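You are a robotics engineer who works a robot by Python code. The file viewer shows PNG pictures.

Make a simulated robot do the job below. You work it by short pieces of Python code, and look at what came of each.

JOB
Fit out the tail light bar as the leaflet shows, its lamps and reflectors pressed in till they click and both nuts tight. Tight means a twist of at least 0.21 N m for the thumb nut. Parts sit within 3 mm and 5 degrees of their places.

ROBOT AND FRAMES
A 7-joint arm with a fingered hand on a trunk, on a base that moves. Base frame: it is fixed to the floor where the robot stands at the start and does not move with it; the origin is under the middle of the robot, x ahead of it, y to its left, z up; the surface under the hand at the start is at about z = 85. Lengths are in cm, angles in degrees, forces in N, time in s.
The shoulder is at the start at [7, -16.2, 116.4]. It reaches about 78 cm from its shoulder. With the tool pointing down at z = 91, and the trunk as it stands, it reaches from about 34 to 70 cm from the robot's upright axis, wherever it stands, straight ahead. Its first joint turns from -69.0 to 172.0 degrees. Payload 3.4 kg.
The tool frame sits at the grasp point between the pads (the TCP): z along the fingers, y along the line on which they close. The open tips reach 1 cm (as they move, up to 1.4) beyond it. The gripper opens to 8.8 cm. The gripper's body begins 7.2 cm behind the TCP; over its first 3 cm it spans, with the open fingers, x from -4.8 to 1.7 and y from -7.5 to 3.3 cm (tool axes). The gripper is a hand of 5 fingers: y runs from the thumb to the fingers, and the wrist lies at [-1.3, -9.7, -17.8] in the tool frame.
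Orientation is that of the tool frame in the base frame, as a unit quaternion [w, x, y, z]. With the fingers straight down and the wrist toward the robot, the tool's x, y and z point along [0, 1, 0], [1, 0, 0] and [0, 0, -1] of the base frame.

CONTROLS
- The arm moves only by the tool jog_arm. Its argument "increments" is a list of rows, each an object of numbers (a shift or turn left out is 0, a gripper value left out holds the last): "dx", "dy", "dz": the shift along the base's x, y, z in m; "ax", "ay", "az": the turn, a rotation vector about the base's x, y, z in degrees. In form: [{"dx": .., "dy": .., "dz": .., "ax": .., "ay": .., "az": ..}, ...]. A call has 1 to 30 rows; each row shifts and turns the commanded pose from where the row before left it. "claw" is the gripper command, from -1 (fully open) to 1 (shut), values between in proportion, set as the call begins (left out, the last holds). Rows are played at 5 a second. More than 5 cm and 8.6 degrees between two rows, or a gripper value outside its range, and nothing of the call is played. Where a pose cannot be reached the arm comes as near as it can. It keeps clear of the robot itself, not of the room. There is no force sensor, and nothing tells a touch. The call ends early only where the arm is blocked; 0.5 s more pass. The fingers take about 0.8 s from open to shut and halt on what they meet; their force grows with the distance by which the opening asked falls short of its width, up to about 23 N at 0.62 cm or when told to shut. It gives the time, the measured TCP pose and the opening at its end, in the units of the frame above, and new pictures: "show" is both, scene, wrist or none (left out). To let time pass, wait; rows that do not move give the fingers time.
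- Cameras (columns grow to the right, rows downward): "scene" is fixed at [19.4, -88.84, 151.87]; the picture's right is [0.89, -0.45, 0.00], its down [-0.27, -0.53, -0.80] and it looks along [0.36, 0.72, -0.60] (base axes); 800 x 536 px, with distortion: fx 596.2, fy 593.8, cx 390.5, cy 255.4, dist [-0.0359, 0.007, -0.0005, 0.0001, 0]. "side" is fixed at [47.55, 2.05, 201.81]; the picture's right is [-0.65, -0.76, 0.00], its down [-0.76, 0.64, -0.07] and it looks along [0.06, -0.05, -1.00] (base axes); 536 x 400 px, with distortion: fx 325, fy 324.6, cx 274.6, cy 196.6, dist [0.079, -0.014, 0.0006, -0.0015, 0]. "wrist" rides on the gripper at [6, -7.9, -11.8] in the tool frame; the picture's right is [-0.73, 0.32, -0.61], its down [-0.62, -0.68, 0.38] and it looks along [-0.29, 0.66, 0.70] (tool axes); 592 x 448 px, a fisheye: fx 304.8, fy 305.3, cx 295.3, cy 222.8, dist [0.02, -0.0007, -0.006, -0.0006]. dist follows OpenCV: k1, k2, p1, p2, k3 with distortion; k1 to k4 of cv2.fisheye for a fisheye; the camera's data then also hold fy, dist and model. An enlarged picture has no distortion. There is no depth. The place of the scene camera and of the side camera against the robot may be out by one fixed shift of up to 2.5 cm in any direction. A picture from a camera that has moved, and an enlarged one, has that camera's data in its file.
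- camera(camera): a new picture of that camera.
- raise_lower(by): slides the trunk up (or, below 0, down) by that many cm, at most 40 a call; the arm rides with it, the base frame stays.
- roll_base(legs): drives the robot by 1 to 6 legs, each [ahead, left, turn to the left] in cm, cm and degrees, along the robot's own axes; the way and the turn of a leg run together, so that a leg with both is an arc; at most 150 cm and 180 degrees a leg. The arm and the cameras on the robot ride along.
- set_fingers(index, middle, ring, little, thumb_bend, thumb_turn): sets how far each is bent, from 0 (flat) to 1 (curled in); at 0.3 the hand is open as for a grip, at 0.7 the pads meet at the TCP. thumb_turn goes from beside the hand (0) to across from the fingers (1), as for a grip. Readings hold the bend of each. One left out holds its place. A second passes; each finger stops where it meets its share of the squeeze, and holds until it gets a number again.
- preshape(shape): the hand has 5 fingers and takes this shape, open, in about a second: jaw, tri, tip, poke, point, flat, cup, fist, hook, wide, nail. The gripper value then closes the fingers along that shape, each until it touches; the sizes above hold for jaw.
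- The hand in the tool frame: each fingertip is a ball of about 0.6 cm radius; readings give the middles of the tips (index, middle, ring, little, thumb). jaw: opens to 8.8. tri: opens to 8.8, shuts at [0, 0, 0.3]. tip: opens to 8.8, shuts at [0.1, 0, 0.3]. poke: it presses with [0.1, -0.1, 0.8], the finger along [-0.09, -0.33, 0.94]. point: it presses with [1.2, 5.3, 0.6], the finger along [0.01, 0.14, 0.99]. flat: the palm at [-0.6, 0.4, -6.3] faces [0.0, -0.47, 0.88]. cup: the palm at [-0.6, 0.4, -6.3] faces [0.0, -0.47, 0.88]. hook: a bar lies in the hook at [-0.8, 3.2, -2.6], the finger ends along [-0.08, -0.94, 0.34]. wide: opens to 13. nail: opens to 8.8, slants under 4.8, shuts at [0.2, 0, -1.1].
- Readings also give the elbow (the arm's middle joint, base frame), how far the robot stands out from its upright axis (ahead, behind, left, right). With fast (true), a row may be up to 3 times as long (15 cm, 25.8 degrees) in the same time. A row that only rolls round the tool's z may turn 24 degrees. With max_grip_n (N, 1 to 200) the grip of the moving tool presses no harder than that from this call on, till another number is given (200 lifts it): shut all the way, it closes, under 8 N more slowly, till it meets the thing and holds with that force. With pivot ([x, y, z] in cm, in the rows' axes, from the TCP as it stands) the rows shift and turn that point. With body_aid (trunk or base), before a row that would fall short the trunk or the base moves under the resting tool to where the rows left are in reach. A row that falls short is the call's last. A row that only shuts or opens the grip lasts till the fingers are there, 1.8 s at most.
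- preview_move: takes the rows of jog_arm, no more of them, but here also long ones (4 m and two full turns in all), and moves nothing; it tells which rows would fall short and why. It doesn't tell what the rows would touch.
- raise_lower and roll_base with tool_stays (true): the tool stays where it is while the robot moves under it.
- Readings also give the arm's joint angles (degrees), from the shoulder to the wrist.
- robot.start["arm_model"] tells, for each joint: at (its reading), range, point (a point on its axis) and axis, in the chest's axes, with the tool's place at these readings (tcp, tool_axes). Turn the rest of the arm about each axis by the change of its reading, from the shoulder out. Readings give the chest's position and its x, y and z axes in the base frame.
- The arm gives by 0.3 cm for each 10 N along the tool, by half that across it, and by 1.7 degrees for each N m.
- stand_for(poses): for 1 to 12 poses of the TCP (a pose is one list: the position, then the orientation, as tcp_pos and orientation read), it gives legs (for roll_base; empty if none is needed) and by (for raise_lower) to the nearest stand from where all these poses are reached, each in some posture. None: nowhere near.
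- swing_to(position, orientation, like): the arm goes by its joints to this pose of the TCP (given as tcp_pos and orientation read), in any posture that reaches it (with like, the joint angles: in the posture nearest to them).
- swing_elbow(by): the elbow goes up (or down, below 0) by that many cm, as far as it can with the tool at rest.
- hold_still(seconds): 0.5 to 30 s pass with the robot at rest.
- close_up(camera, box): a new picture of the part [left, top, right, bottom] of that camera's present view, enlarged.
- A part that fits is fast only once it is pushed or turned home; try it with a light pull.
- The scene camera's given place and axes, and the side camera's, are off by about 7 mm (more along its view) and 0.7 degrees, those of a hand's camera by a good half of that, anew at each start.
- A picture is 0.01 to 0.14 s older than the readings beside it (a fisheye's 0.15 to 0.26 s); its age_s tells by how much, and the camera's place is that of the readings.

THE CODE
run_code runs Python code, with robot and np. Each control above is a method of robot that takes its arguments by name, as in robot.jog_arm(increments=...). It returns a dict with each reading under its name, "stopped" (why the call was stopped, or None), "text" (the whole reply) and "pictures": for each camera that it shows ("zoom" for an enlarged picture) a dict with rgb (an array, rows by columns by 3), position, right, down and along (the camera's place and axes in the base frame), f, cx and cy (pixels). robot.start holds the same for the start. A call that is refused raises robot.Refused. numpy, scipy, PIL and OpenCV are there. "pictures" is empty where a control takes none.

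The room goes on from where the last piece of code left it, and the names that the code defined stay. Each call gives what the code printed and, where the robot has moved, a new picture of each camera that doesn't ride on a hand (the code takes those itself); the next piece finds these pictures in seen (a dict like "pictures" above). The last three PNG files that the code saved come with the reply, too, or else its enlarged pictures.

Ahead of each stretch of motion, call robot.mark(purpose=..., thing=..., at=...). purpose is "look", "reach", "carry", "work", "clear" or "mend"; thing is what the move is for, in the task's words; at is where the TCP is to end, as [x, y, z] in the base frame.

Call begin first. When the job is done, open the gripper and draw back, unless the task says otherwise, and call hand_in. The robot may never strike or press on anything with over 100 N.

Request:
begin()

```text
The code runs in /workdir/runs/start0.
t: 0.0
tcp_pos: [45.27, 6.61, 118.54]
orientation: [-0.001, 0.708, 0.707, 0.0]
finger_gap: 8.79
shape: jaw
bend: [0.3, 0.3, 0.3, 0.3, 0.3, 0.97]
fingertips: [[0.53, 4.89, 0.17], [-0.87, 5.03, 0.28], [-2.24, 5.04, 0.01], [-3.57, 4.83, -1.61], [0.04, -4.96, 0.07]]
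joint angles: [133.2, 12.7, -99.6, 100.8, 94.4, -80.8, 87.3]
elbow: [29.84, -20.17, 137.11]
trunk travel left (down, up): [-65.0, 29.0]
robot x, y, heading: [0.01, 0.11, 0.3]
stands out: [51.6, 26.1, 26.1, 26.1]
chest position: [0.08, -0.13, 116.43]
chest axes: [[1.0, 0.0, -0.0007], [0.0, 1.0, 0.0008], [0.0007, -0.0008, 1.0]]
at 0 s; pictures: scene, side
```

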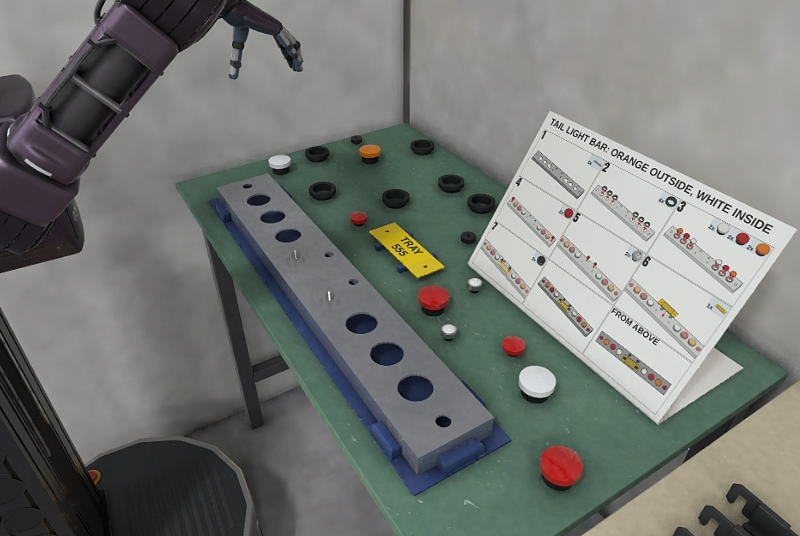

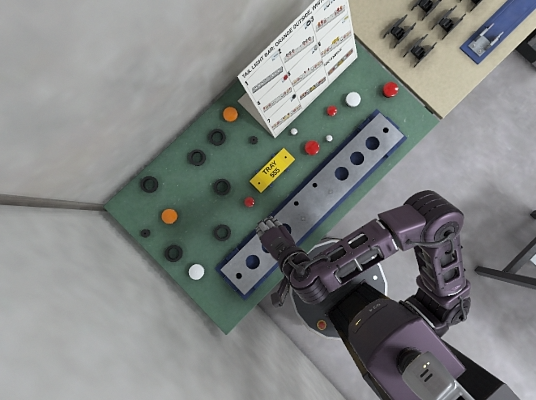

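```python
from PIL import Image
def save(p,name):
    Image.fromarray(np.asarray(p['rgb']).astype(np.uint8)).save(name)
print(robot.start.keys())
print(robot.start['arm_model'])
r=robot.close_up(camera='scene',box=[460,100,800,430]); save(r['pictures']['zoom'],'a.png')
print(r['text']); print({k:v for k,v in r['pictures']['zoom'].items() if k!='rgb'}, r['pictures']['zoom']['rgb'].shape)
r=robot.close_up(camera='scene',box=[500,110,670,260]); save(r['pictures']['zoom'],'b.png')
r=robot.close_up(camera='scene',box=[630,170,800,320]); save(r['pictures']['zoom'],'c.png')
```

```text
dict_keys(['stopped', 'text', 't', 'tcp_pos', 'orientation', 'finger_gap', 'shape', 'bend', 'fingertips', 'joint angles', 'elbow', 'trunk travel left (down, up)', 'robot x, y, heading', 'stands out', 'chest position', 'chest axes', 'pictures', 'arm_model'])
{'at': [133.17, 12.74, -99.58, 100.79, 94.38, -80.79, 87.33], 'range': [[-66.0, 170.0], [-23.0, 147.0], [-147.0, 147.0], [2.0, 144.0], [-164.0, 164.0], [-81.0, 81.0], [-172.0, 172.0]], 'point': [[6.92, -9.42, 0.01], [6.92, -16.07, 0.02], [13.51, -18.11, 6.21], [29.66, -20.12, 20.73], [32.92, -11.99, 21.79], [35.3, 5.51, 20.04], [38.62, 5.52, 15.65]], 'axis': [[0.0, -1.0, 0.0008], [0.6846, -0.0006, -0.7289], [0.7109, -0.2199, 0.668], [-0.6484, 0.1629, 0.7437], [0.1344, 0.986, -0.0988], [0.7967, -0.0483, 0.6025], [0.6032, 0.0002, -0.7976]], 'slides': [False, False, False, False, False, False, False], 'tcp': [45.02, 6.78, 2.27], 'tool_axes': [[0.0013, 1.0, 0.0012], [1.0, -0.0013, 0.0017], [0.0017, 0.0012, -1.0]]}
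1.59 times; it has an f, cx and cy of its own
{'position': array([ 19.4 , -88.84, 151.87]), 'right': array([ 0.8922, -0.4517,  0.    ]), 'down': array([-0.2689, -0.5311, -0.8035]), 'along': array([ 0.3629,  0.7168, -0.5953]), 'f': 949.9, 'cx': 108.7, 'cy': 252.6, 'age_s': 0.055} (538, 800, 3)
at 0 s; pictures: a.png, b.png, c.png
```

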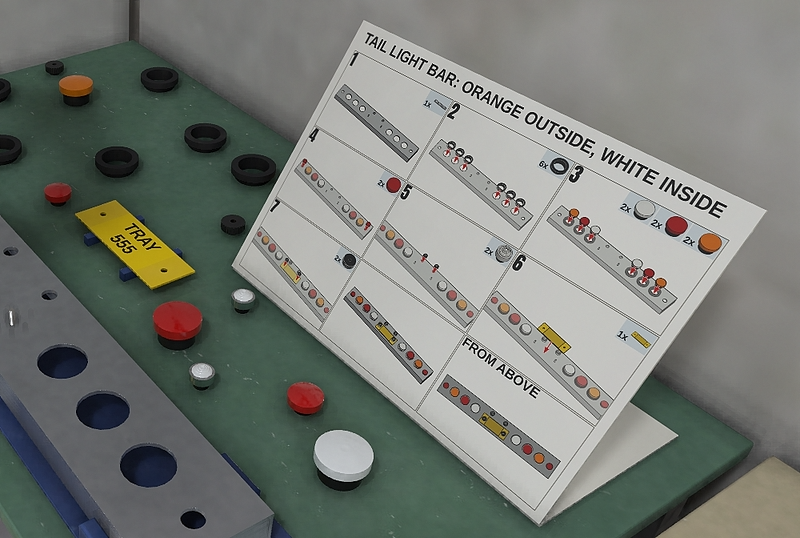

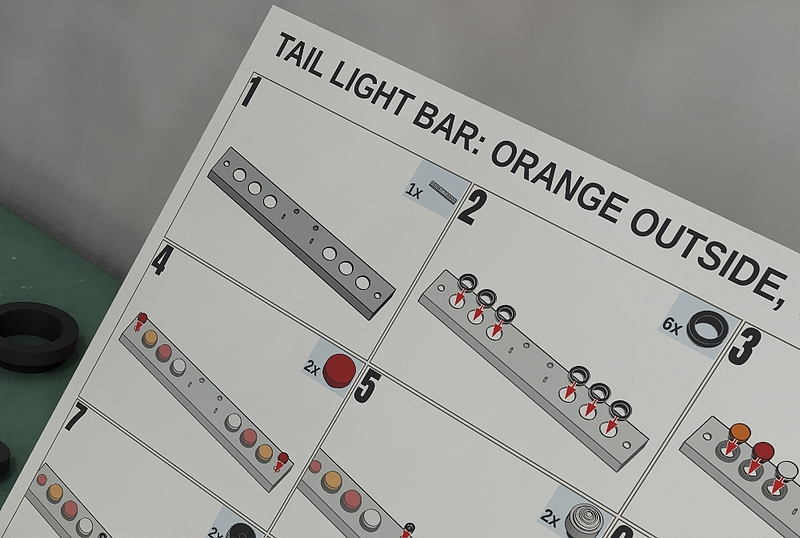

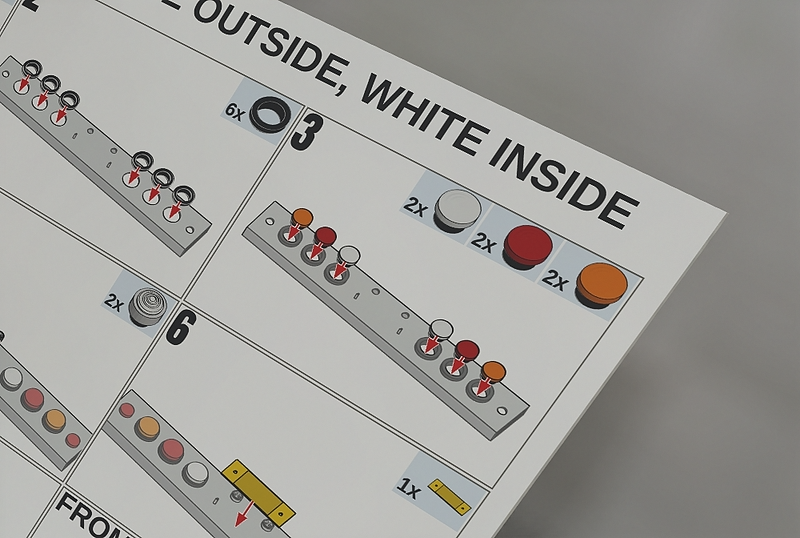

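```python
r=robot.close_up(camera='scene',box=[470,200,600,300]); save(r['pictures']['zoom'],'a.png')
r=robot.close_up(camera='scene',box=[520,250,660,350]); save(r['pictures']['zoom'],'b.png')
r=robot.close_up(camera='scene',box=[580,270,740,400]); save(r['pictures']['zoom'],'c.png')
```

```text
at 0 s; pictures: a.png, b.png, c.png
```

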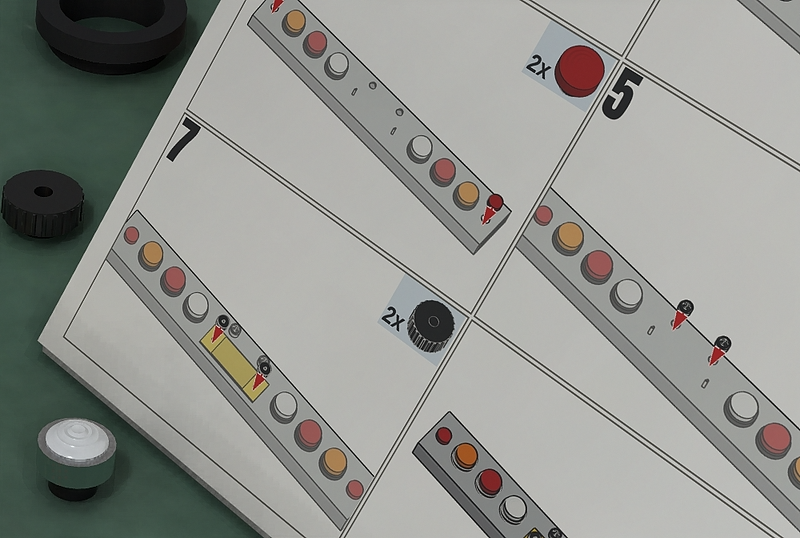

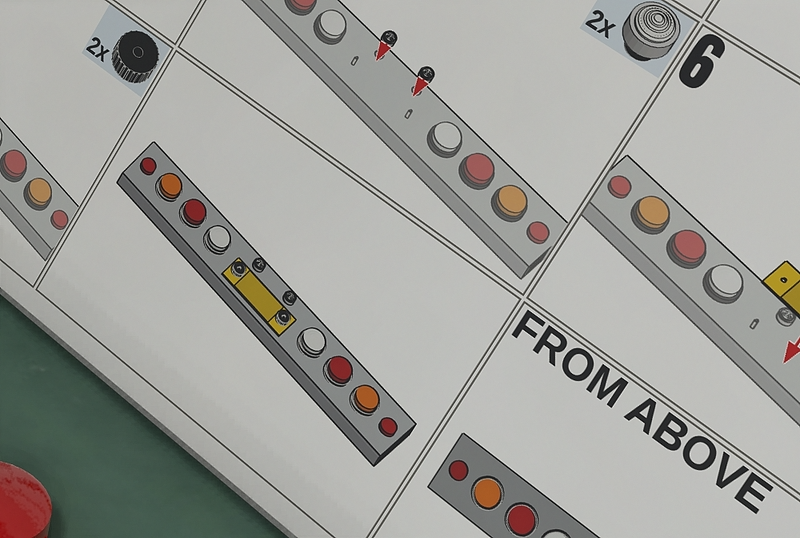

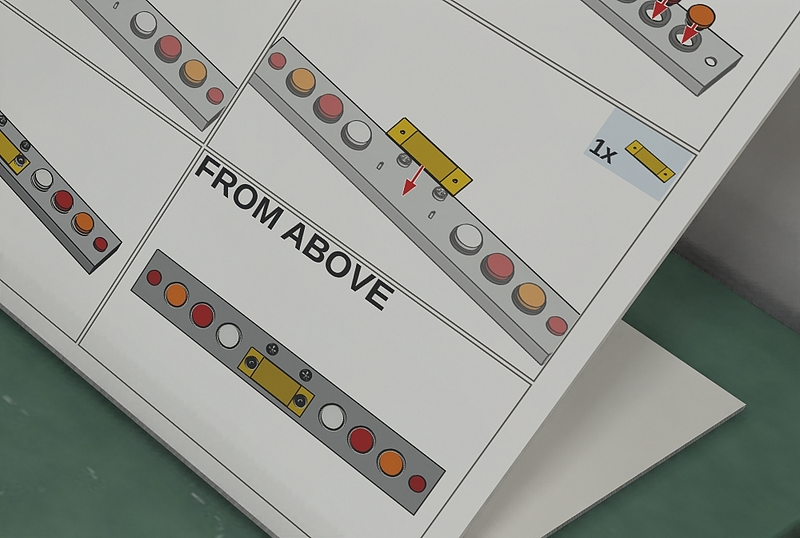

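```python
r=robot.close_up(camera='scene',box=[250,120,400,220]); save(r['pictures']['zoom'],'a.png')
r=robot.close_up(camera='scene',box=[360,130,510,290]); save(r['pictures']['zoom'],'b.png')
r=robot.close_up(camera='scene',box=[400,270,600,410]); save(r['pictures']['zoom'],'c.png')
```

```text
at 0 s; pictures: a.png, b.png, c.png
```

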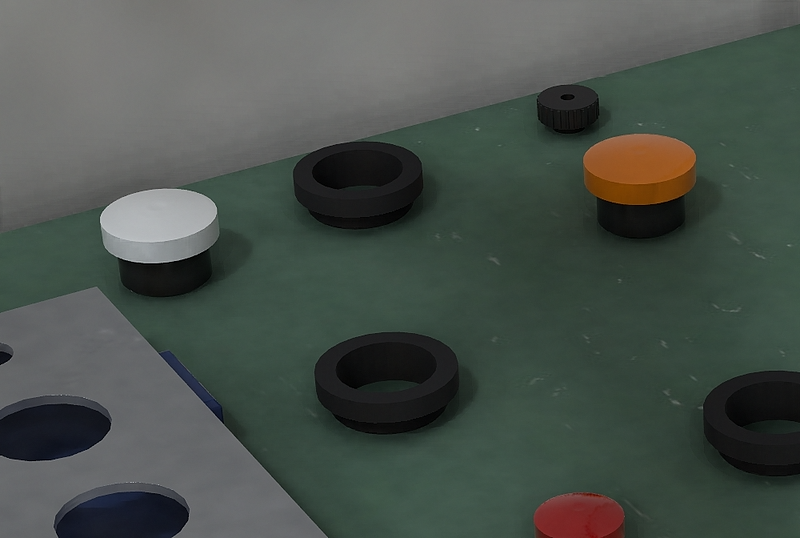

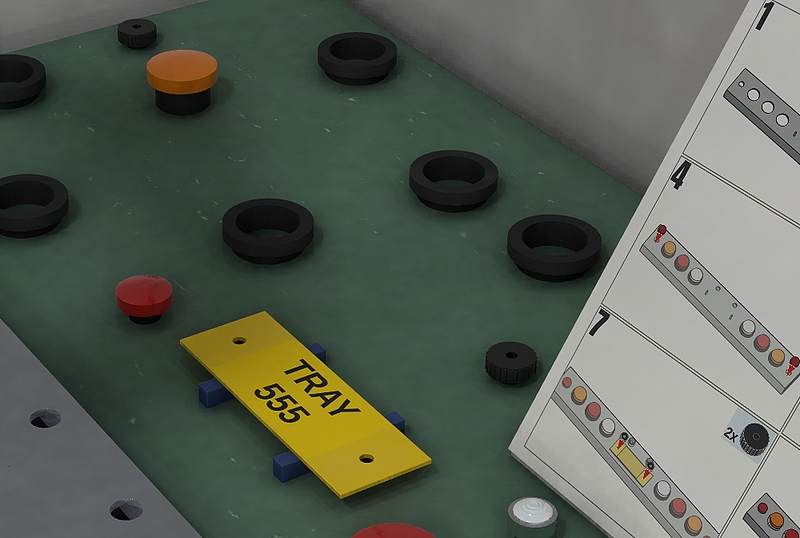

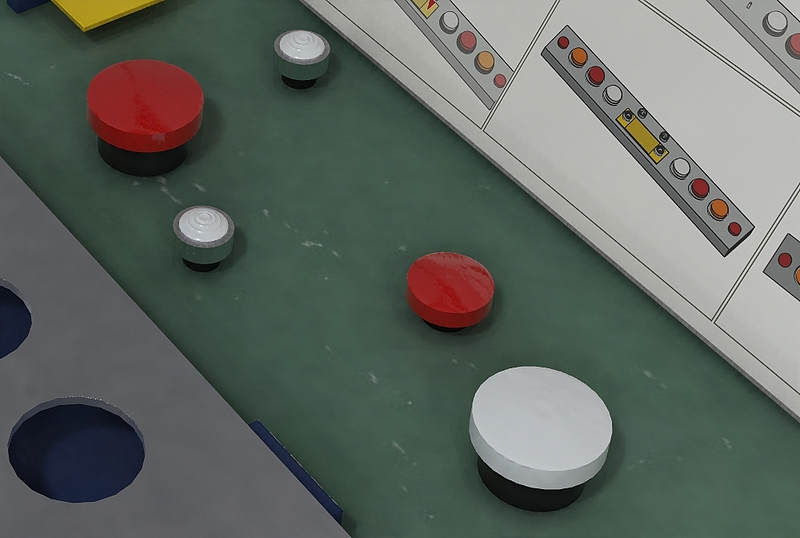

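```python
r=robot.close_up(camera='side',box=[100,130,300,330]); save(r['pictures']['zoom'],'a.png')
r=robot.close_up(camera='side',box=[200,60,420,240]); save(r['pictures']['zoom'],'b.png')
r=robot.camera(camera='wrist'); save(r['pictures']['wrist'],'c.png')
print({k:v for k,v in r['pictures']['wrist'].items() if k!='rgb'})
```

```text
{'position': array([ 37.25,  12.62, 130.24]), 'right': array([ 0.3221, -0.7287,  0.6043]), 'down': array([-0.6811, -0.6218, -0.3867]), 'along': array([ 0.6575, -0.287 , -0.6966]), 'f': 304.8, 'cx': 295.3, 'cy': 222.8, 'fy': 305.3, 'dist': array([ 0.02  , -0.0007, -0.006 , -0.0006]), 'model': 'fisheye', 'age_s': 0.25}
at 0 s; pictures: a.png, b.png, c.png
```

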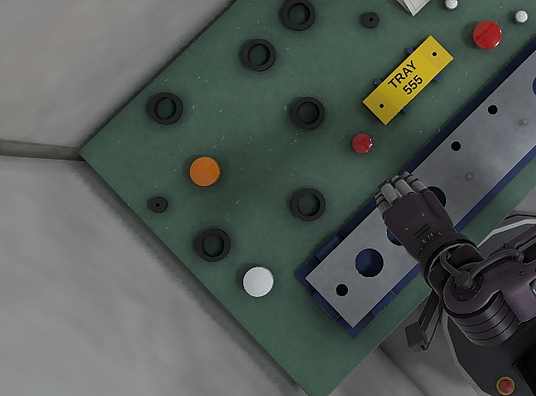

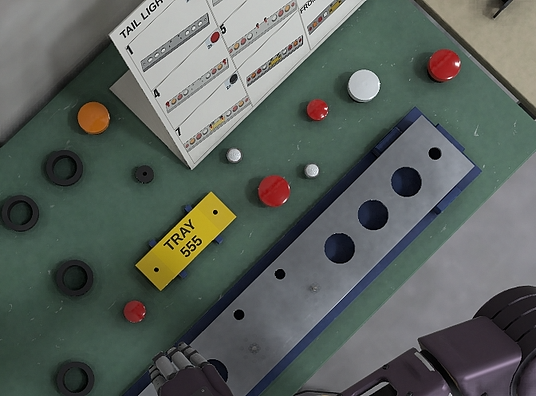

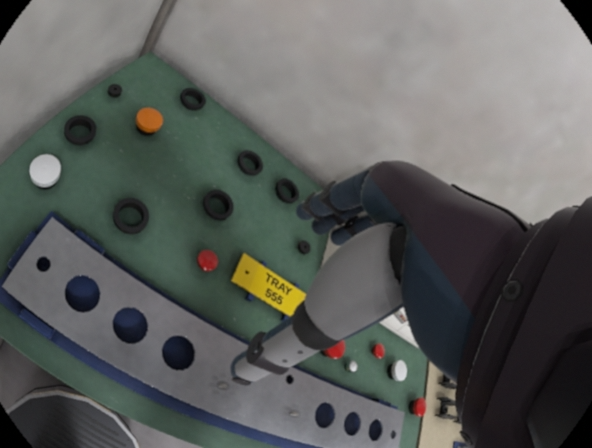

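```python
import cv2, pickle
from scipy.spatial.transform import Rotation as Rot
from scipy.optimize import least_squares
np.set_printoptions(precision=3,suppress=True,linewidth=160)
S0=robot.camera(camera='scene')['pictures']['scene']; D0=robot.camera(camera='side')['pictures']['side']; W0=robot.camera(camera='wrist')['pictures']['wrist']
for p in (S0,D0): print({k:v for k,v in p.items() if k!='rgb'})
def camR(p):
    M=np.array([p['right'],p['down'],p['along']],float)
    u,s,vt=np.linalg.svd(M); return u@vt
def unproj(p,uv):
    uv=np.asarray(uv,float).reshape(-1,1,2)
    K=np.array([[p['f'],0,p['cx']],[0,p.get('fy',p['f']),p['cy']],[0,0,1]])
    if p.get('model')=='fisheye': n=cv2.fisheye.undistortPoints(uv,K,np.array(p['dist'],float))
    elif 'dist' in p: n=cv2.undistortPoints(uv,K,np.array(p['dist'],float))
    else: n=cv2.undistortPoints(uv,K,None)
    n=n.reshape(-1,2); d=np.c_[n,np.ones(len(n))]
    return d/np.linalg.norm(d,axis=1)[:,None]
def rays(p,uv): return unproj(p,uv)@camR(p)
def projc(p,X):
    X=np.asarray(X,float).reshape(-1,1,3)
    K=np.array([[p['f'],0,p['cx']],[0,p.get('fy',p['f']),p['cy']],[0,0,1]])
    z=np.zeros(3)
    if p.get('model')=='fisheye': u,_=cv2.fisheye.projectPoints(X,z,z,K,np.array(p['dist'],float))
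    else: u,_=cv2.projectPoints(X,z,z,K,np.array(p['dist'],float) if 'dist' in p else None)
    return u.reshape(-1,2)
def proj(p,X): return projc(p,(np.asarray(X,float).reshape(-1,3)-p['position'])@camR(p).T)
def onz(p,uv,z):
    d=rays(p,uv); t=(z-p['position'][2])/d[:,2]; return p['position']+d*t[:,None]
def tri(obs):
    A=np.zeros((3,3));b=np.zeros(3);L=[]
    for p,uv in obs:
        d=rays(p,uv)[0];M=np.eye(3)-np.outer(d,d);A+=M;b+=M@p['position'];L.append((M,p['position']))
    X=np.linalg.solve(A,b); return X,[round(float(np.linalg.norm(M@(X-o))),2) for M,o in L]
pts={'ringA':[(317,151),(173,253),(80,128)],'ringB':[(322,188),(222,232),(130,214)],'ringC':[(396,196),(221,186),(218,202)],'ringD':[(422,144),(149,184),(192,97)],'ringE':[(451,181),(197,157),(250,161)],'ringF':[(481,200),(217,136),(287,188)],
'whiteL':[(280,159),(196,271),(44,170)],'orangeL':[(370,149),(169,216),(149,118)],'reflL':[(359,215),(249,202),(207,259)],'nutL':[(356,138),(145,233),(114,90)],'nutR':[(468,235),(253,140),(304,246)],
'redM':[(434,294),(312,147),None],'smallA':[(475,283),(294,131),None],'smallB':[(449,329),(329,138),(352,365)],'reflR':[(514,344),(332,111),(379,350)],'whiteR':[(538,379),(353,99),(400,370)],'redR':[(562,463),(391,89),(419,406)],
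'h0':[(247,186),(238,276),(43,264)],'h1':[(259,200),(253,262),(82,293)],'h4':[(361,323),(342,174),(325,414)],'h5':[(386,353),(357,158),(352,424)],'h6':[(415,388),(373,143),(375,430)],'h7':[(443,421),(386,130),None],'sL':[(329,255),(296,200),None],'sR':[(353,282),(315,185),(290,379)]}
for k,v in pts.items():
    o=[(p,u) for p,u in zip((S0,D0,W0),v) if u]
    print(k,*tri(o[:2]),'|',*(tri([o[0],o[2]]) if len(o)>2 else ()))
print(onz(D0,(230,114),88))
```

```text
{'position': array([ 19.4 , -88.84, 151.87]), 'right': array([ 0.892, -0.452,  0.   ]), 'down': array([-0.269, -0.531, -0.803]), 'along': array([ 0.363,  0.717, -0.595]), 'f': 596.2, 'cx': 390.5, 'cy': 255.4, 'fy': 593.8, 'dist': array([-0.036,  0.007, -0.001,  0.   ,  0.   ]), 'model': 'radial', 'age_s': 0.055}
{'position': array([ 47.55,   2.05, 201.81]), 'right': array([-0.646, -0.763,  0.   ]), 'down': array([-0.761,  0.644, -0.074]), 'along': array([ 0.057, -0.048, -0.997]), 'f': 325.0, 'cx': 274.6, 'cy': 196.6, 'fy': 324.6, 'dist': array([ 0.079, -0.014,  0.001, -0.002,  0.   ]), 'model': 'radial', 'age_s': 0.034}
ringA [62.255 36.047 86.485] [0.4, 0.4] | [63.112 36.79  86.136] [0.21, 0.21]
ringB [56.774 18.6   86.604] [0.3, 0.3] | [57.672 19.784 85.899] [0.18, 0.18]
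ringC [69.618  8.497 86.457] [0.34, 0.34] | [70.665  9.668 85.681] [0.08, 0.08]
ringD [86.359 27.176 86.834] [0.4, 0.4] | [87.47  28.414 86.057] [0.1, 0.1]
ringE [83.105  8.295 86.75 ] [0.4, 0.4] | [84.376  9.6   85.802] [0.08, 0.08]
ringF [84.212 -1.951 87.097] [0.33, 0.33] | [85.672 -0.407 85.84 ] [0.12, 0.12]
whiteL [52.242 33.539 87.848] [0.39, 0.39] | [52.945 34.305 87.397] [0.1, 0.1]
orangeL [72.955 28.743 87.804] [0.45, 0.45] | [73.9   29.66  87.294] [0.04, 0.04]
reflL [58.951  4.502 86.998] [0.54, 0.54] | [60.058  5.685 86.092] [0.01, 0.01]
nutL [73.977 39.14  86.074] [0.38, 0.38] | [74.723 39.777 85.762] [0.07, 0.07]
nutR [ 75.092 -10.956  86.543] [0.45, 0.45] | [76.289 -9.864 85.478] [0.16, 0.16]
redM [ 59.253 -25.036  88.327] [0.42, 0.42] |
smallA [ 67.968 -24.25   86.874] [0.41, 0.41] |
smallB [ 57.922 -32.106  86.975] [0.42, 0.42] | [ 59.222 -30.915  85.493] [0.02, 0.02]
reflR [ 64.806 -39.433  87.012] [0.6, 0.6] | [ 66.343 -38.433  85.424] [0.18, 0.18]
whiteR [ 63.001 -47.464  88.093] [0.51, 0.51] | [ 64.383 -46.602  86.44 ] [0.25, 0.25]
redR [ 56.979 -59.807  88.281] [0.54, 0.54] | [ 58.621 -58.923  85.857] [0.31, 0.31]
h0 [41.671 23.609 88.505] [0.41, 0.41] | [42.578 24.258 88.043] [0.36, 0.36]
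h1 [42.093 16.658 88.65 ] [0.54, 0.54] | [43.183 17.753 87.874] [0.29, 0.29]
h4 [ 45.265 -26.597  89.023] [0.51, 0.51] | [ 46.542 -25.467  87.786] [0.24, 0.24]
h5 [ 45.975 -34.174  89.128] [0.33, 0.33] | [ 46.968 -33.049  87.747] [0.07, 0.07]
h6 [ 46.442 -41.881  89.196] [0.42, 0.42] | [ 47.653 -40.705  87.484] [0.05, 0.05]
h7 [ 46.992 -48.334  89.173] [0.43, 0.43] |
sL [48.12  -8.229 89.077] [0.11, 0.11] |
sR [ 48.336 -16.881  89.003] [0.43, 0.43] | [ 49.465 -15.718  87.936] [0.2, 0.2]
[[ 86.739 -10.376  88.   ]]
at 0 s; pictures: none, as the robot has not moved
```

```python
r=robot.close_up(camera='scene',box=[0,170,420,536]); save(r['pictures']['zoom'],'a.png')
r=robot.close_up(camera='side',box=[200,170,536,400]); save(r['pictures']['zoom'],'b.png')
r=robot.close_up(camera='scene',box=[270,230,400,320]); save(r['pictures']['zoom'],'c.png')
print('table corners',onz(S0,[(176,184),(405,123),(787,374),(405,536)],84.5))
print(onz(D0,[(226,334),(104,208),(441,119)],85))
print('leg foot',onz(S0,[(256,428)],0))
print('wall corner', tri([(S0,(407,123)),(D0,(104,208))]))
```

```text
table corners [[ 29.241  38.842  84.5  ]
 [ 91.435  44.709  84.5  ]
 [100.329 -61.883  84.5  ]
 [ 37.073 -57.668  84.5  ]]
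[[ 28.737  39.862  85.   ]
 [ 89.878  44.821  85.   ]
 [ 36.875 -67.3    85.   ]]
leg foot [[34.407 32.651  0.   ]]
wall corner (array([91.013, 44.732, 84.384]), [0.94, 0.94])
at 0 s; pictures: a.png, b.png, c.png
```

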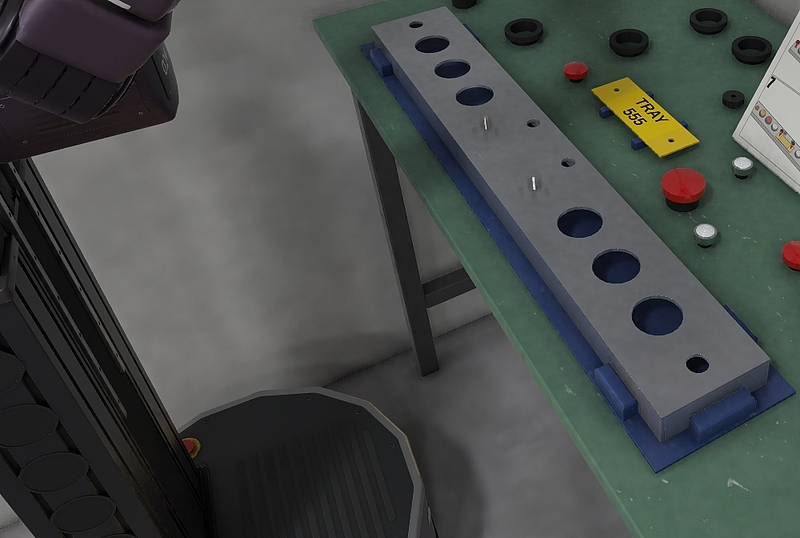

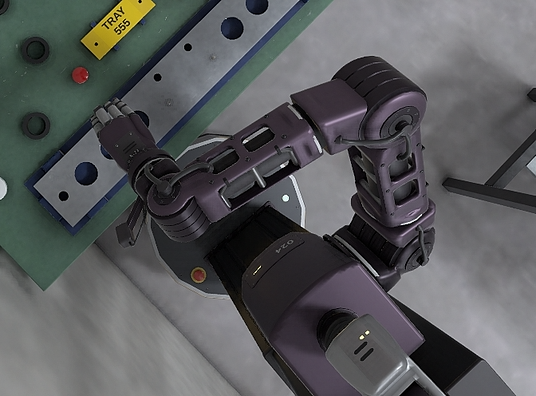

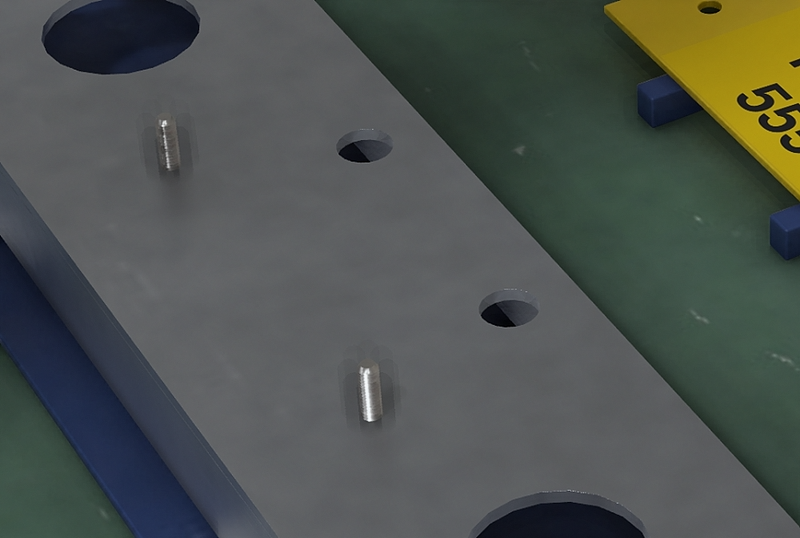

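```python
from PIL import ImageDraw
from scipy.ndimage import map_coordinates, gaussian_filter
SIZE={'scene':(800,536),'side':(536,400),'wrist':(592,448)}
def zoom_at(cam,full,X,k=6):
    u=proj(full,X)[0]; W,H=SIZE[cam]; w,h=W/k,H/k
    if not(0<u[0]<W and 0<u[1]<H): return None
    l=min(max(u[0]-w/2,0),W-w); t=min(max(u[1]-h/2,0),H-h)
    p=robot.close_up(camera=cam,box=[int(round(l)),int(round(t)),int(round(l+w)),int(round(t+h))])['pictures']['zoom']
    p['cam']=cam; return p
C0={}
for k,v in pts.items():
    C0[k]=tri([(S0,v[0]),(D0,v[1])])[0]
C0['orangeR']=onz(D0,(230,114),88)[0]
C0['h2']=C0['h1']+(C0['h4']-C0['h1'])*7.6/43.3; C0['h3']=C0['h1']+(C0['h4']-C0['h1'])*15.2/43.3
C0['studL']=onz(S0,(297,257),89.5)[0]; C0['studR']=onz(S0,(330,297),89.5)[0]
C0['plate']=onz(S0,(407,250),86.5)[0]
Z0={}
for k,X in C0.items():
    Z0[k]={'scene':zoom_at('scene',S0,X,6 if k!='plate' else 5),'side':zoom_at('side',D0,X),'wrist':zoom_at('wrist',W0,X+np.array([1,1,-0.8]),6 if k!='plate' else 4)}
def crop(p,X,half,out=260):
    u=proj(p,X)[0]; d=np.linalg.norm(X-p['position']); h=half*p['f']/d
    return Image.fromarray(p['rgb']).transform((out,out),Image.EXTENT,(u[0]-h,u[1]-h,u[0]+h,u[1]+h),Image.BICUBIC)
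def sheet(ims,n,name):
    w,h=ims[0].size; o=Image.new('RGB',(w*n,h*((len(ims)+n-1)//n)))
    for i,im in enumerate(ims): o.paste(im,(w*(i%n),h*(i//n)))
    o.save(name)
for cam,nm in (('scene','a.png'),('side','b.png'),('wrist','c.png')):
    ims=[]
    for k in C0:
        p=Z0[k][cam]
        im=crop(p,C0[k]+(np.array([1,1,-.8]) if cam=='wrist' else 0),4,200) if p else Image.new('RGB',(200,200))
        ImageDraw.Draw(im).text((3,3),k,fill=(255,255,0)); ims.append(im)
    sheet(ims,7,nm)
print({k:v for k,v in Z0['ringB']['wrist'].items() if k!='rgb'})
print({k:v for k,v in Z0['ringB']['scene'].items() if k!='rgb'})
```

```text
{'position': array([ 37.25,  12.62, 130.24]), 'right': array([ 0.322, -0.729,  0.604]), 'down': array([-0.681, -0.622, -0.387]), 'along': array([ 0.657, -0.287, -0.697]), 'f': 1321.1, 'cx': 1115.4, 'cy': 333.9, 'age_s': 0.25, 'cam': 'wrist'}
{'position': array([ 19.4 , -88.84, 151.87]), 'right': array([ 0.892, -0.452,  0.   ]), 'down': array([-0.269, -0.531, -0.803]), 'along': array([ 0.363,  0.717, -0.595]), 'f': 3535.1, 'cx': 816.1, 'cy': 670.8, 'age_s': 0.055, 'cam': 'scene'}
at 0 s; pictures: a.png, b.png, c.png
```

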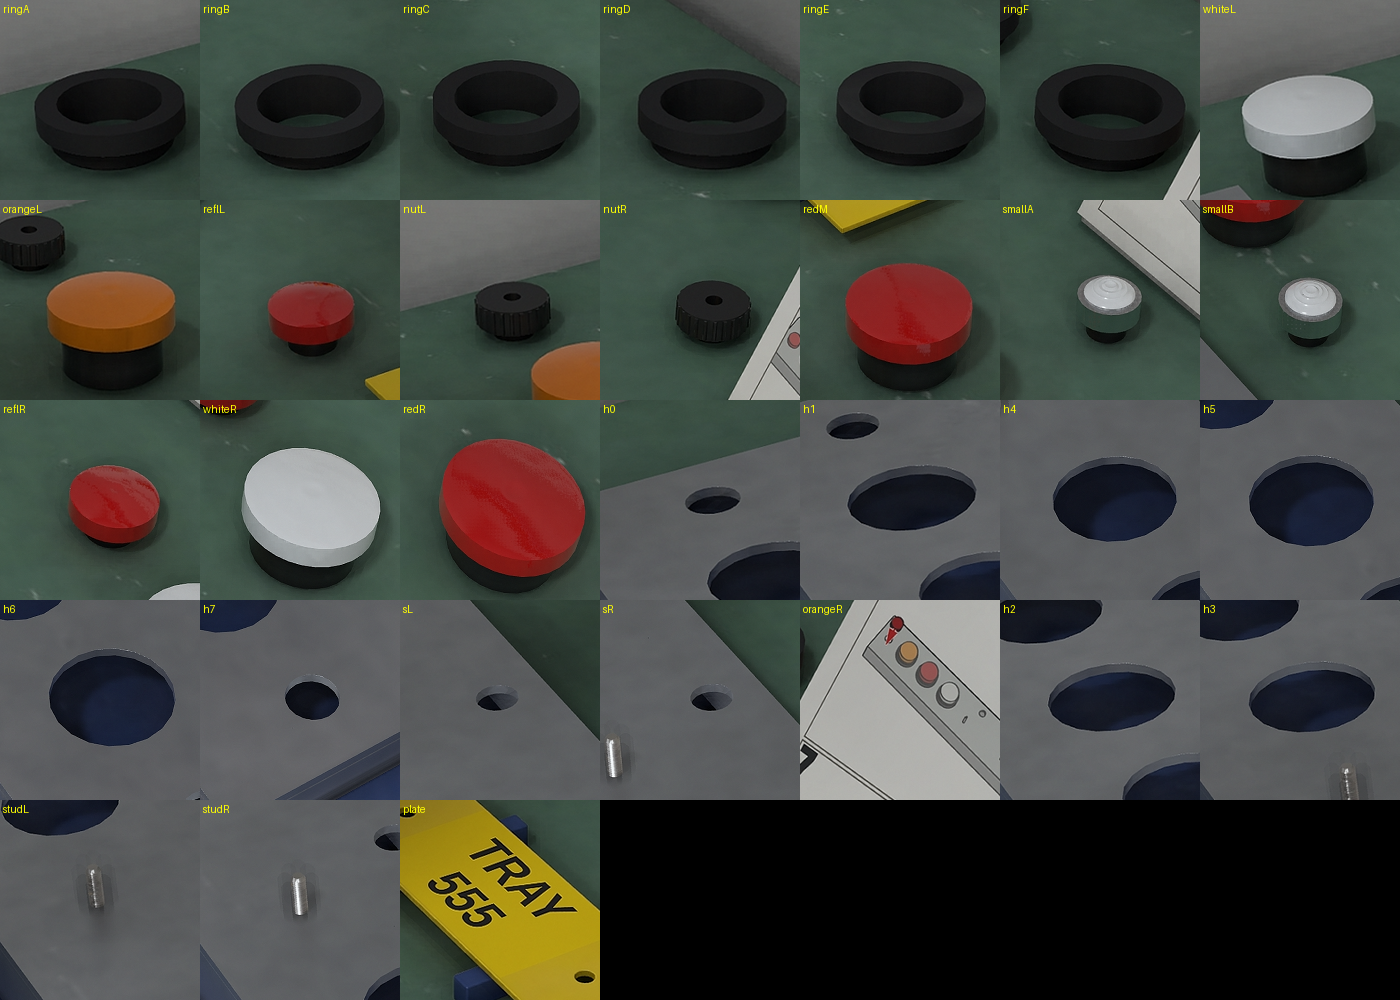

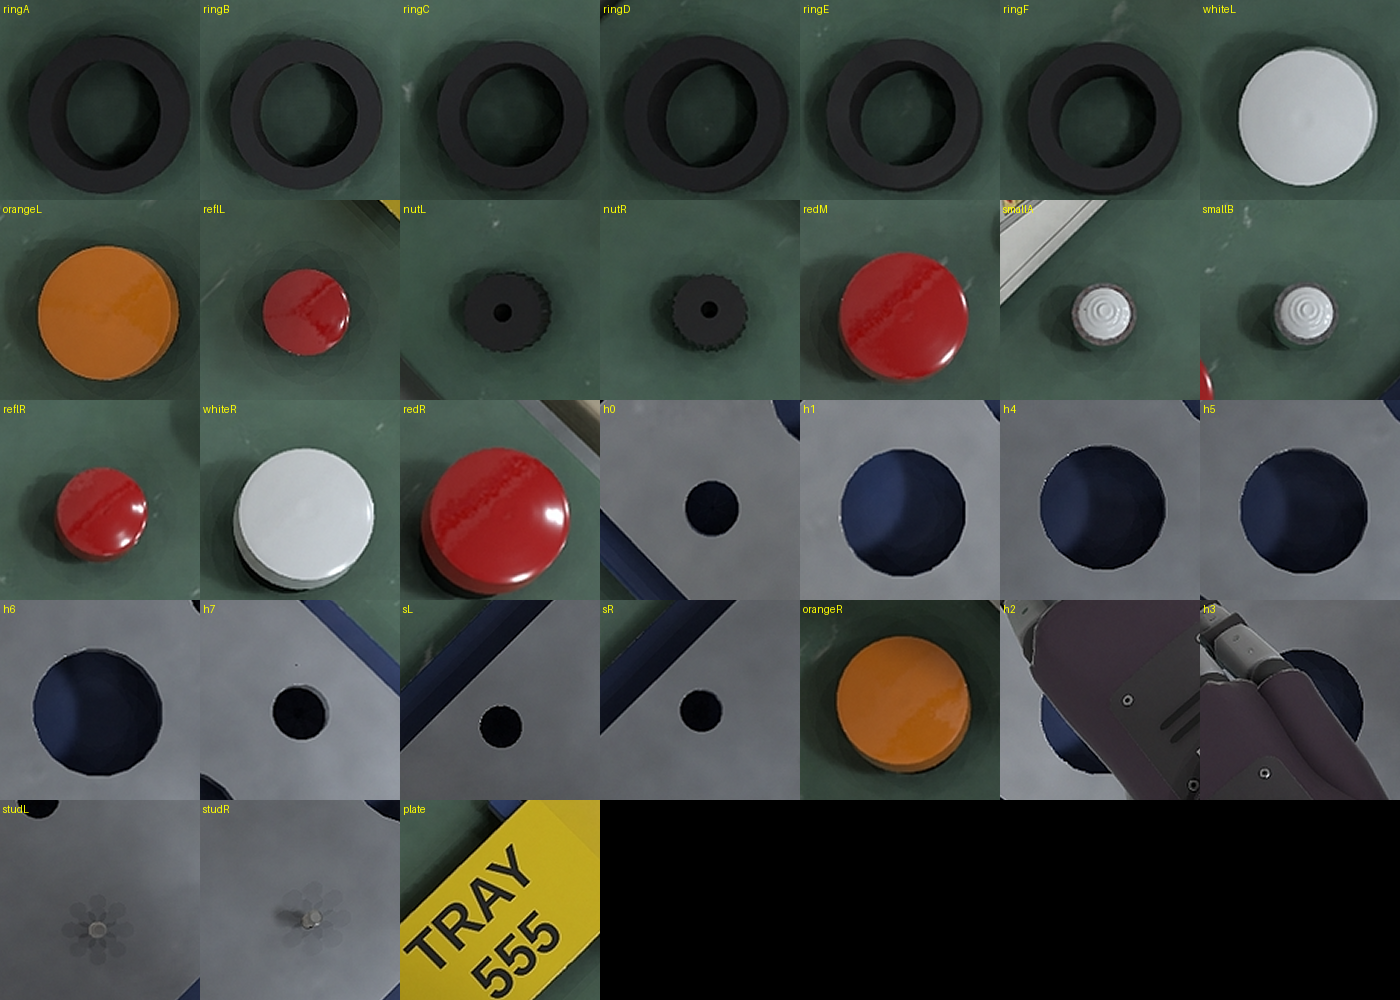

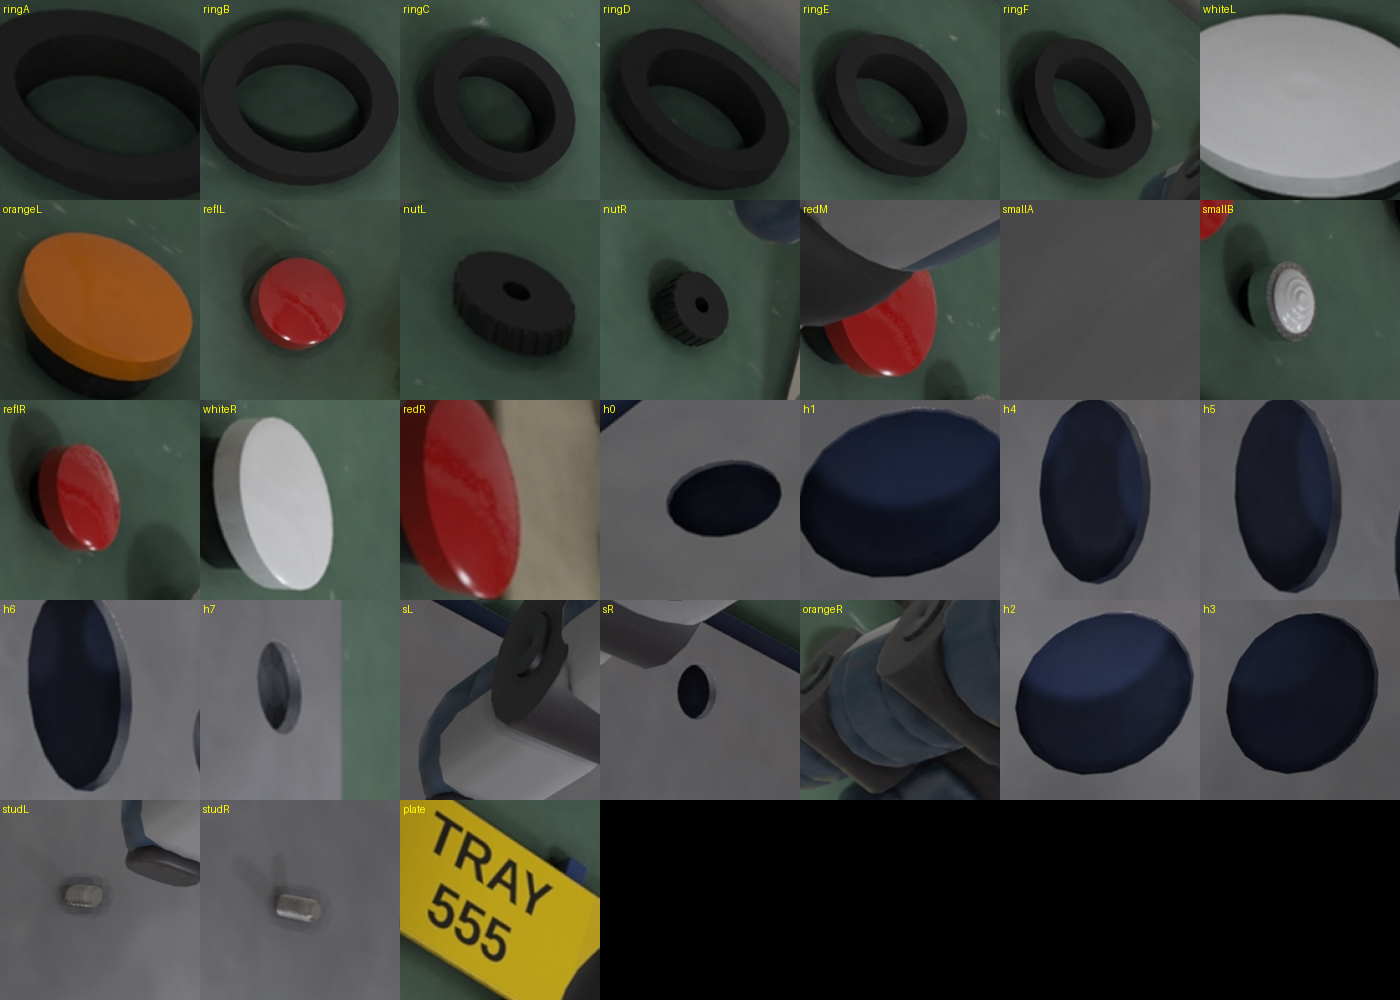

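```python
DIM={'ring':dict(R=3.0,t=1.0,Ri=2.08,R2=2.45,H=2.0),'lamp':dict(R=2.6,t=1.05,R2=2.0,H=2.9),'refl':dict(R=1.72,t=.9,R2=1.0,H=2.0),
     'small':dict(R=1.27,t=1.0,R2=.8,H=2.0),'nut':dict(R=1.5,t=1.0,Ri=.35,R2=1.0,H=1.4),'hb':dict(R=2.5,t=.3),'hr':dict(R=1.08,t=.3),'hs':dict(R=.85,t=.3)}
KIND={}
for k in C0:
    KIND[k]=('ring' if k.startswith('ring') else 'lamp' if k[:3] in('whi','ora','red') else 'refl' if k.startswith('refl') else 'small' if k.startswith('small') else 'nut' if k.startswith('nut') else 'hr' if k in('h0','h7') else 'hs' if k in('sL','sR') else 'hb' if k[0]=='h' else None)
def circles(kind,d):
    if kind[0]=='h': return [(d['R'],0),(d['R'],-d['t'])]
    c=[(d['R'],0),(d['R'],-d['t']),(d['R2'],-d['H'])]
    if 'Ri' in d: c+=[(d['Ri'],0)]
    if kind=='ring': c+=[(d['Ri'],-d['H'])]
    return c
def solids(kind,d):
    if kind[0]=='h': return [(-d['t'],0,d['R'],20)]
    return [(-d['t'],0,d.get('Ri',-1),d['R']),(-d['H'],-d['t'],d.get('Ri',-1),d['R2'])]
def medges(kind,C,campos,Rm=np.eye(3),n=48,use=None):
    d=DIM[kind]; cs=circles(kind,d); a=np.arange(n)*2*np.pi/n
    cl=Rm.T@(campos-C); ids=[];an=[]
    for i,(r,z) in enumerate(cs):
        if use is not None and i not in use: continue
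        P=np.c_[r*np.cos(a),r*np.sin(a),np.full(n,z)]; v=cl-P; v/=np.linalg.norm(v,axis=1)[:,None]
        Q=P[:,None,:]+v[:,None,:]*np.arange(.06,7,.06)[None,:,None]; rr=np.hypot(Q[...,0],Q[...,1]); hid=np.zeros(n,bool)
        for z0,z1,ri,ro in solids(kind,d): hid|=((Q[...,2]>z0-.0)&(Q[...,2]<z1)&(rr>ri)&(rr<ro)).any(1)
        ids+=[i]*int((~hid).sum()); an+=list(a[~hid])
    return np.array(ids),np.array(an)
def mpts(kind,d,C,ids,an,Rm=np.eye(3)):
    cs=np.array(circles(kind,d))[ids]
    return C+np.c_[cs[:,0]*np.cos(an),cs[:,0]*np.sin(an),cs[:,1]]@Rm.T
def pj(p,X):
    Y=(np.asarray(X).reshape(-1,3)-p['position'])@(p['Rm'] if 'Rm' in p else camR(p)).T
    if 'dist' in p: return projc(p,Y)
    return np.c_[p['f']*Y[:,0]/Y[:,2]+p['cx'],p['f']*Y[:,1]/Y[:,2]+p['cy']]
def prep(p,sig=1.0):
    if 'gx' not in p:
        im=np.sqrt(p['rgb'].astype(np.float32)+4)
        p['gx']=np.stack([gaussian_filter(im[...,c],sig,order=(0,1)) for c in range(3)],-1)
        p['gy']=np.stack([gaussian_filter(im[...,c],sig,order=(1,0)) for c in range(3)],-1)
def gsamp(p,U,N):
    sh=U.shape[:-1]; co=[U[...,1].ravel(),U[...,0].ravel()]; N=np.broadcast_to(N,U.shape).reshape(-1,2); s=0
    for c in range(3):
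        s=s+(map_coordinates(p['gx'][...,c],co,order=1)*N[:,0]+map_coordinates(p['gy'][...,c],co,order=1)*N[:,1])**2
    return np.sqrt(s).reshape(sh)
def normals(p,kind,C,ids,an,Rm):
    U=pj(p,mpts(kind,DIM[kind],C,ids,an,Rm)); T=pj(p,mpts(kind,DIM[kind],C,ids,an+.01,Rm))-U
    N=np.c_[T[:,1],-T[:,0]]; return U,N/np.linalg.norm(N,axis=1)[:,None]
def detect(p,kind,C,search=0,w=4,Rm=np.eye(3),use=None,thr=.06,n=48):
    prep(p); ids,an=medges(kind,C,p['position'],Rm,n,use); U,N=normals(p,kind,C,ids,an,Rm); sh=np.zeros(2)
    if search:
        st=max(1,search/20); g=np.arange(-search,search+.1,st); G=np.stack(np.meshgrid(g,g),-1).reshape(-1,2)
        sc=np.sqrt(gsamp(p,U[None]+G[:,None],N[None])).sum(1); sh=G[np.argmax(sc)]
    s=np.arange(-w,w+.01,.25); V=gsamp(p,(U+sh)[:,None]+N[:,None]*s[None,:,None],N[:,None])
    j=np.argmax(V*(1-.3*(s/w)**2),1); j0=j.copy()
    for it in range(4):
        jl=np.clip(j-1,0,len(s)-1); jr=np.clip(j+1,0,len(s)-1); ar=np.arange(len(j))
        j=np.where(V[ar,jl]>V[ar,j],jl,np.where(V[ar,jr]>V[ar,j],jr,j))
    ok=(j>0)&(j<len(s)-1)&(V[np.arange(len(j)),j]>thr)
    E=U+sh+N*s[j][:,None]
    return dict(ids=ids[ok],an=an[ok],E=E[ok],N=N[ok],sh=sh,frac=ok.mean())
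def corr(p,dp,dr):
    q=dict(p); q['position']=p['position']+dp; q['Rm']=camR(p)@Rot.from_rotvec(dr).as_matrix().T
    q['right'],q['down'],q['along']=q['Rm']; return q
skip={('orangeR','scene'),('h2','side'),('h3','side'),('redM','wrist'),('smallA','wrist'),('sL','wrist'),('orangeR','wrist'),('redR','wrist'),('h7','wrist')}
OBS=[]
for k in C0:
    if not KIND[k]: continue
    for cam in ('scene','side','wrist'):
        p=Z0[k][cam]
        if p is None or (k,cam) in skip: continue
        C=C0[k]+(np.array([1,1,-.8]) if cam=='wrist' else 0)
        dist=np.linalg.norm(C-p['position']); s=p['f']/dist
        o=detect(p,KIND[k],C,search=int(s*(1.6 if cam=='wrist' else 1.1)),w=4); o.update(k=k,cam=cam,p=p); OBS.append(o)
def draw(o,out=200,model=None):
    p=o['p']; c=(o['E'].min(0)+o['E'].max(0))/2; h=np.ptp(o['E'],axis=0).max()*.6+6
    im=Image.fromarray(p['rgb']).point(lambda v:int(255*(v/255)**.6)).transform((out,out),Image.EXTENT,(c[0]-h+.5,c[1]-h+.5,c[0]+h+.5,c[1]+h+.5),Image.BICUBIC); d=ImageDraw.Draw(im)
    for e in (o['E']-c+h)*out/(2*h): d.rectangle([e[0]-.5,e[1]-.5,e[0]+.5,e[1]+.5],fill=(255,255,0))
    if model is not None:
        for e in (model-c+h)*out/(2*h): d.rectangle([e[0]-.5,e[1]-.5,e[0]+.5,e[1]+.5],fill=(0,255,255))
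    d.text((2,2),o.get('k','')+' '+o.get('cam',''),fill=(255,255,255)); return im
for cam,nm in (('scene','a.png'),('side','b.png'),('wrist','c.png')): sheet([draw(o) for o in OBS if o['cam']==cam],7,nm)
```

```text
at 0 s; pictures: a.png, b.png, c.png
```

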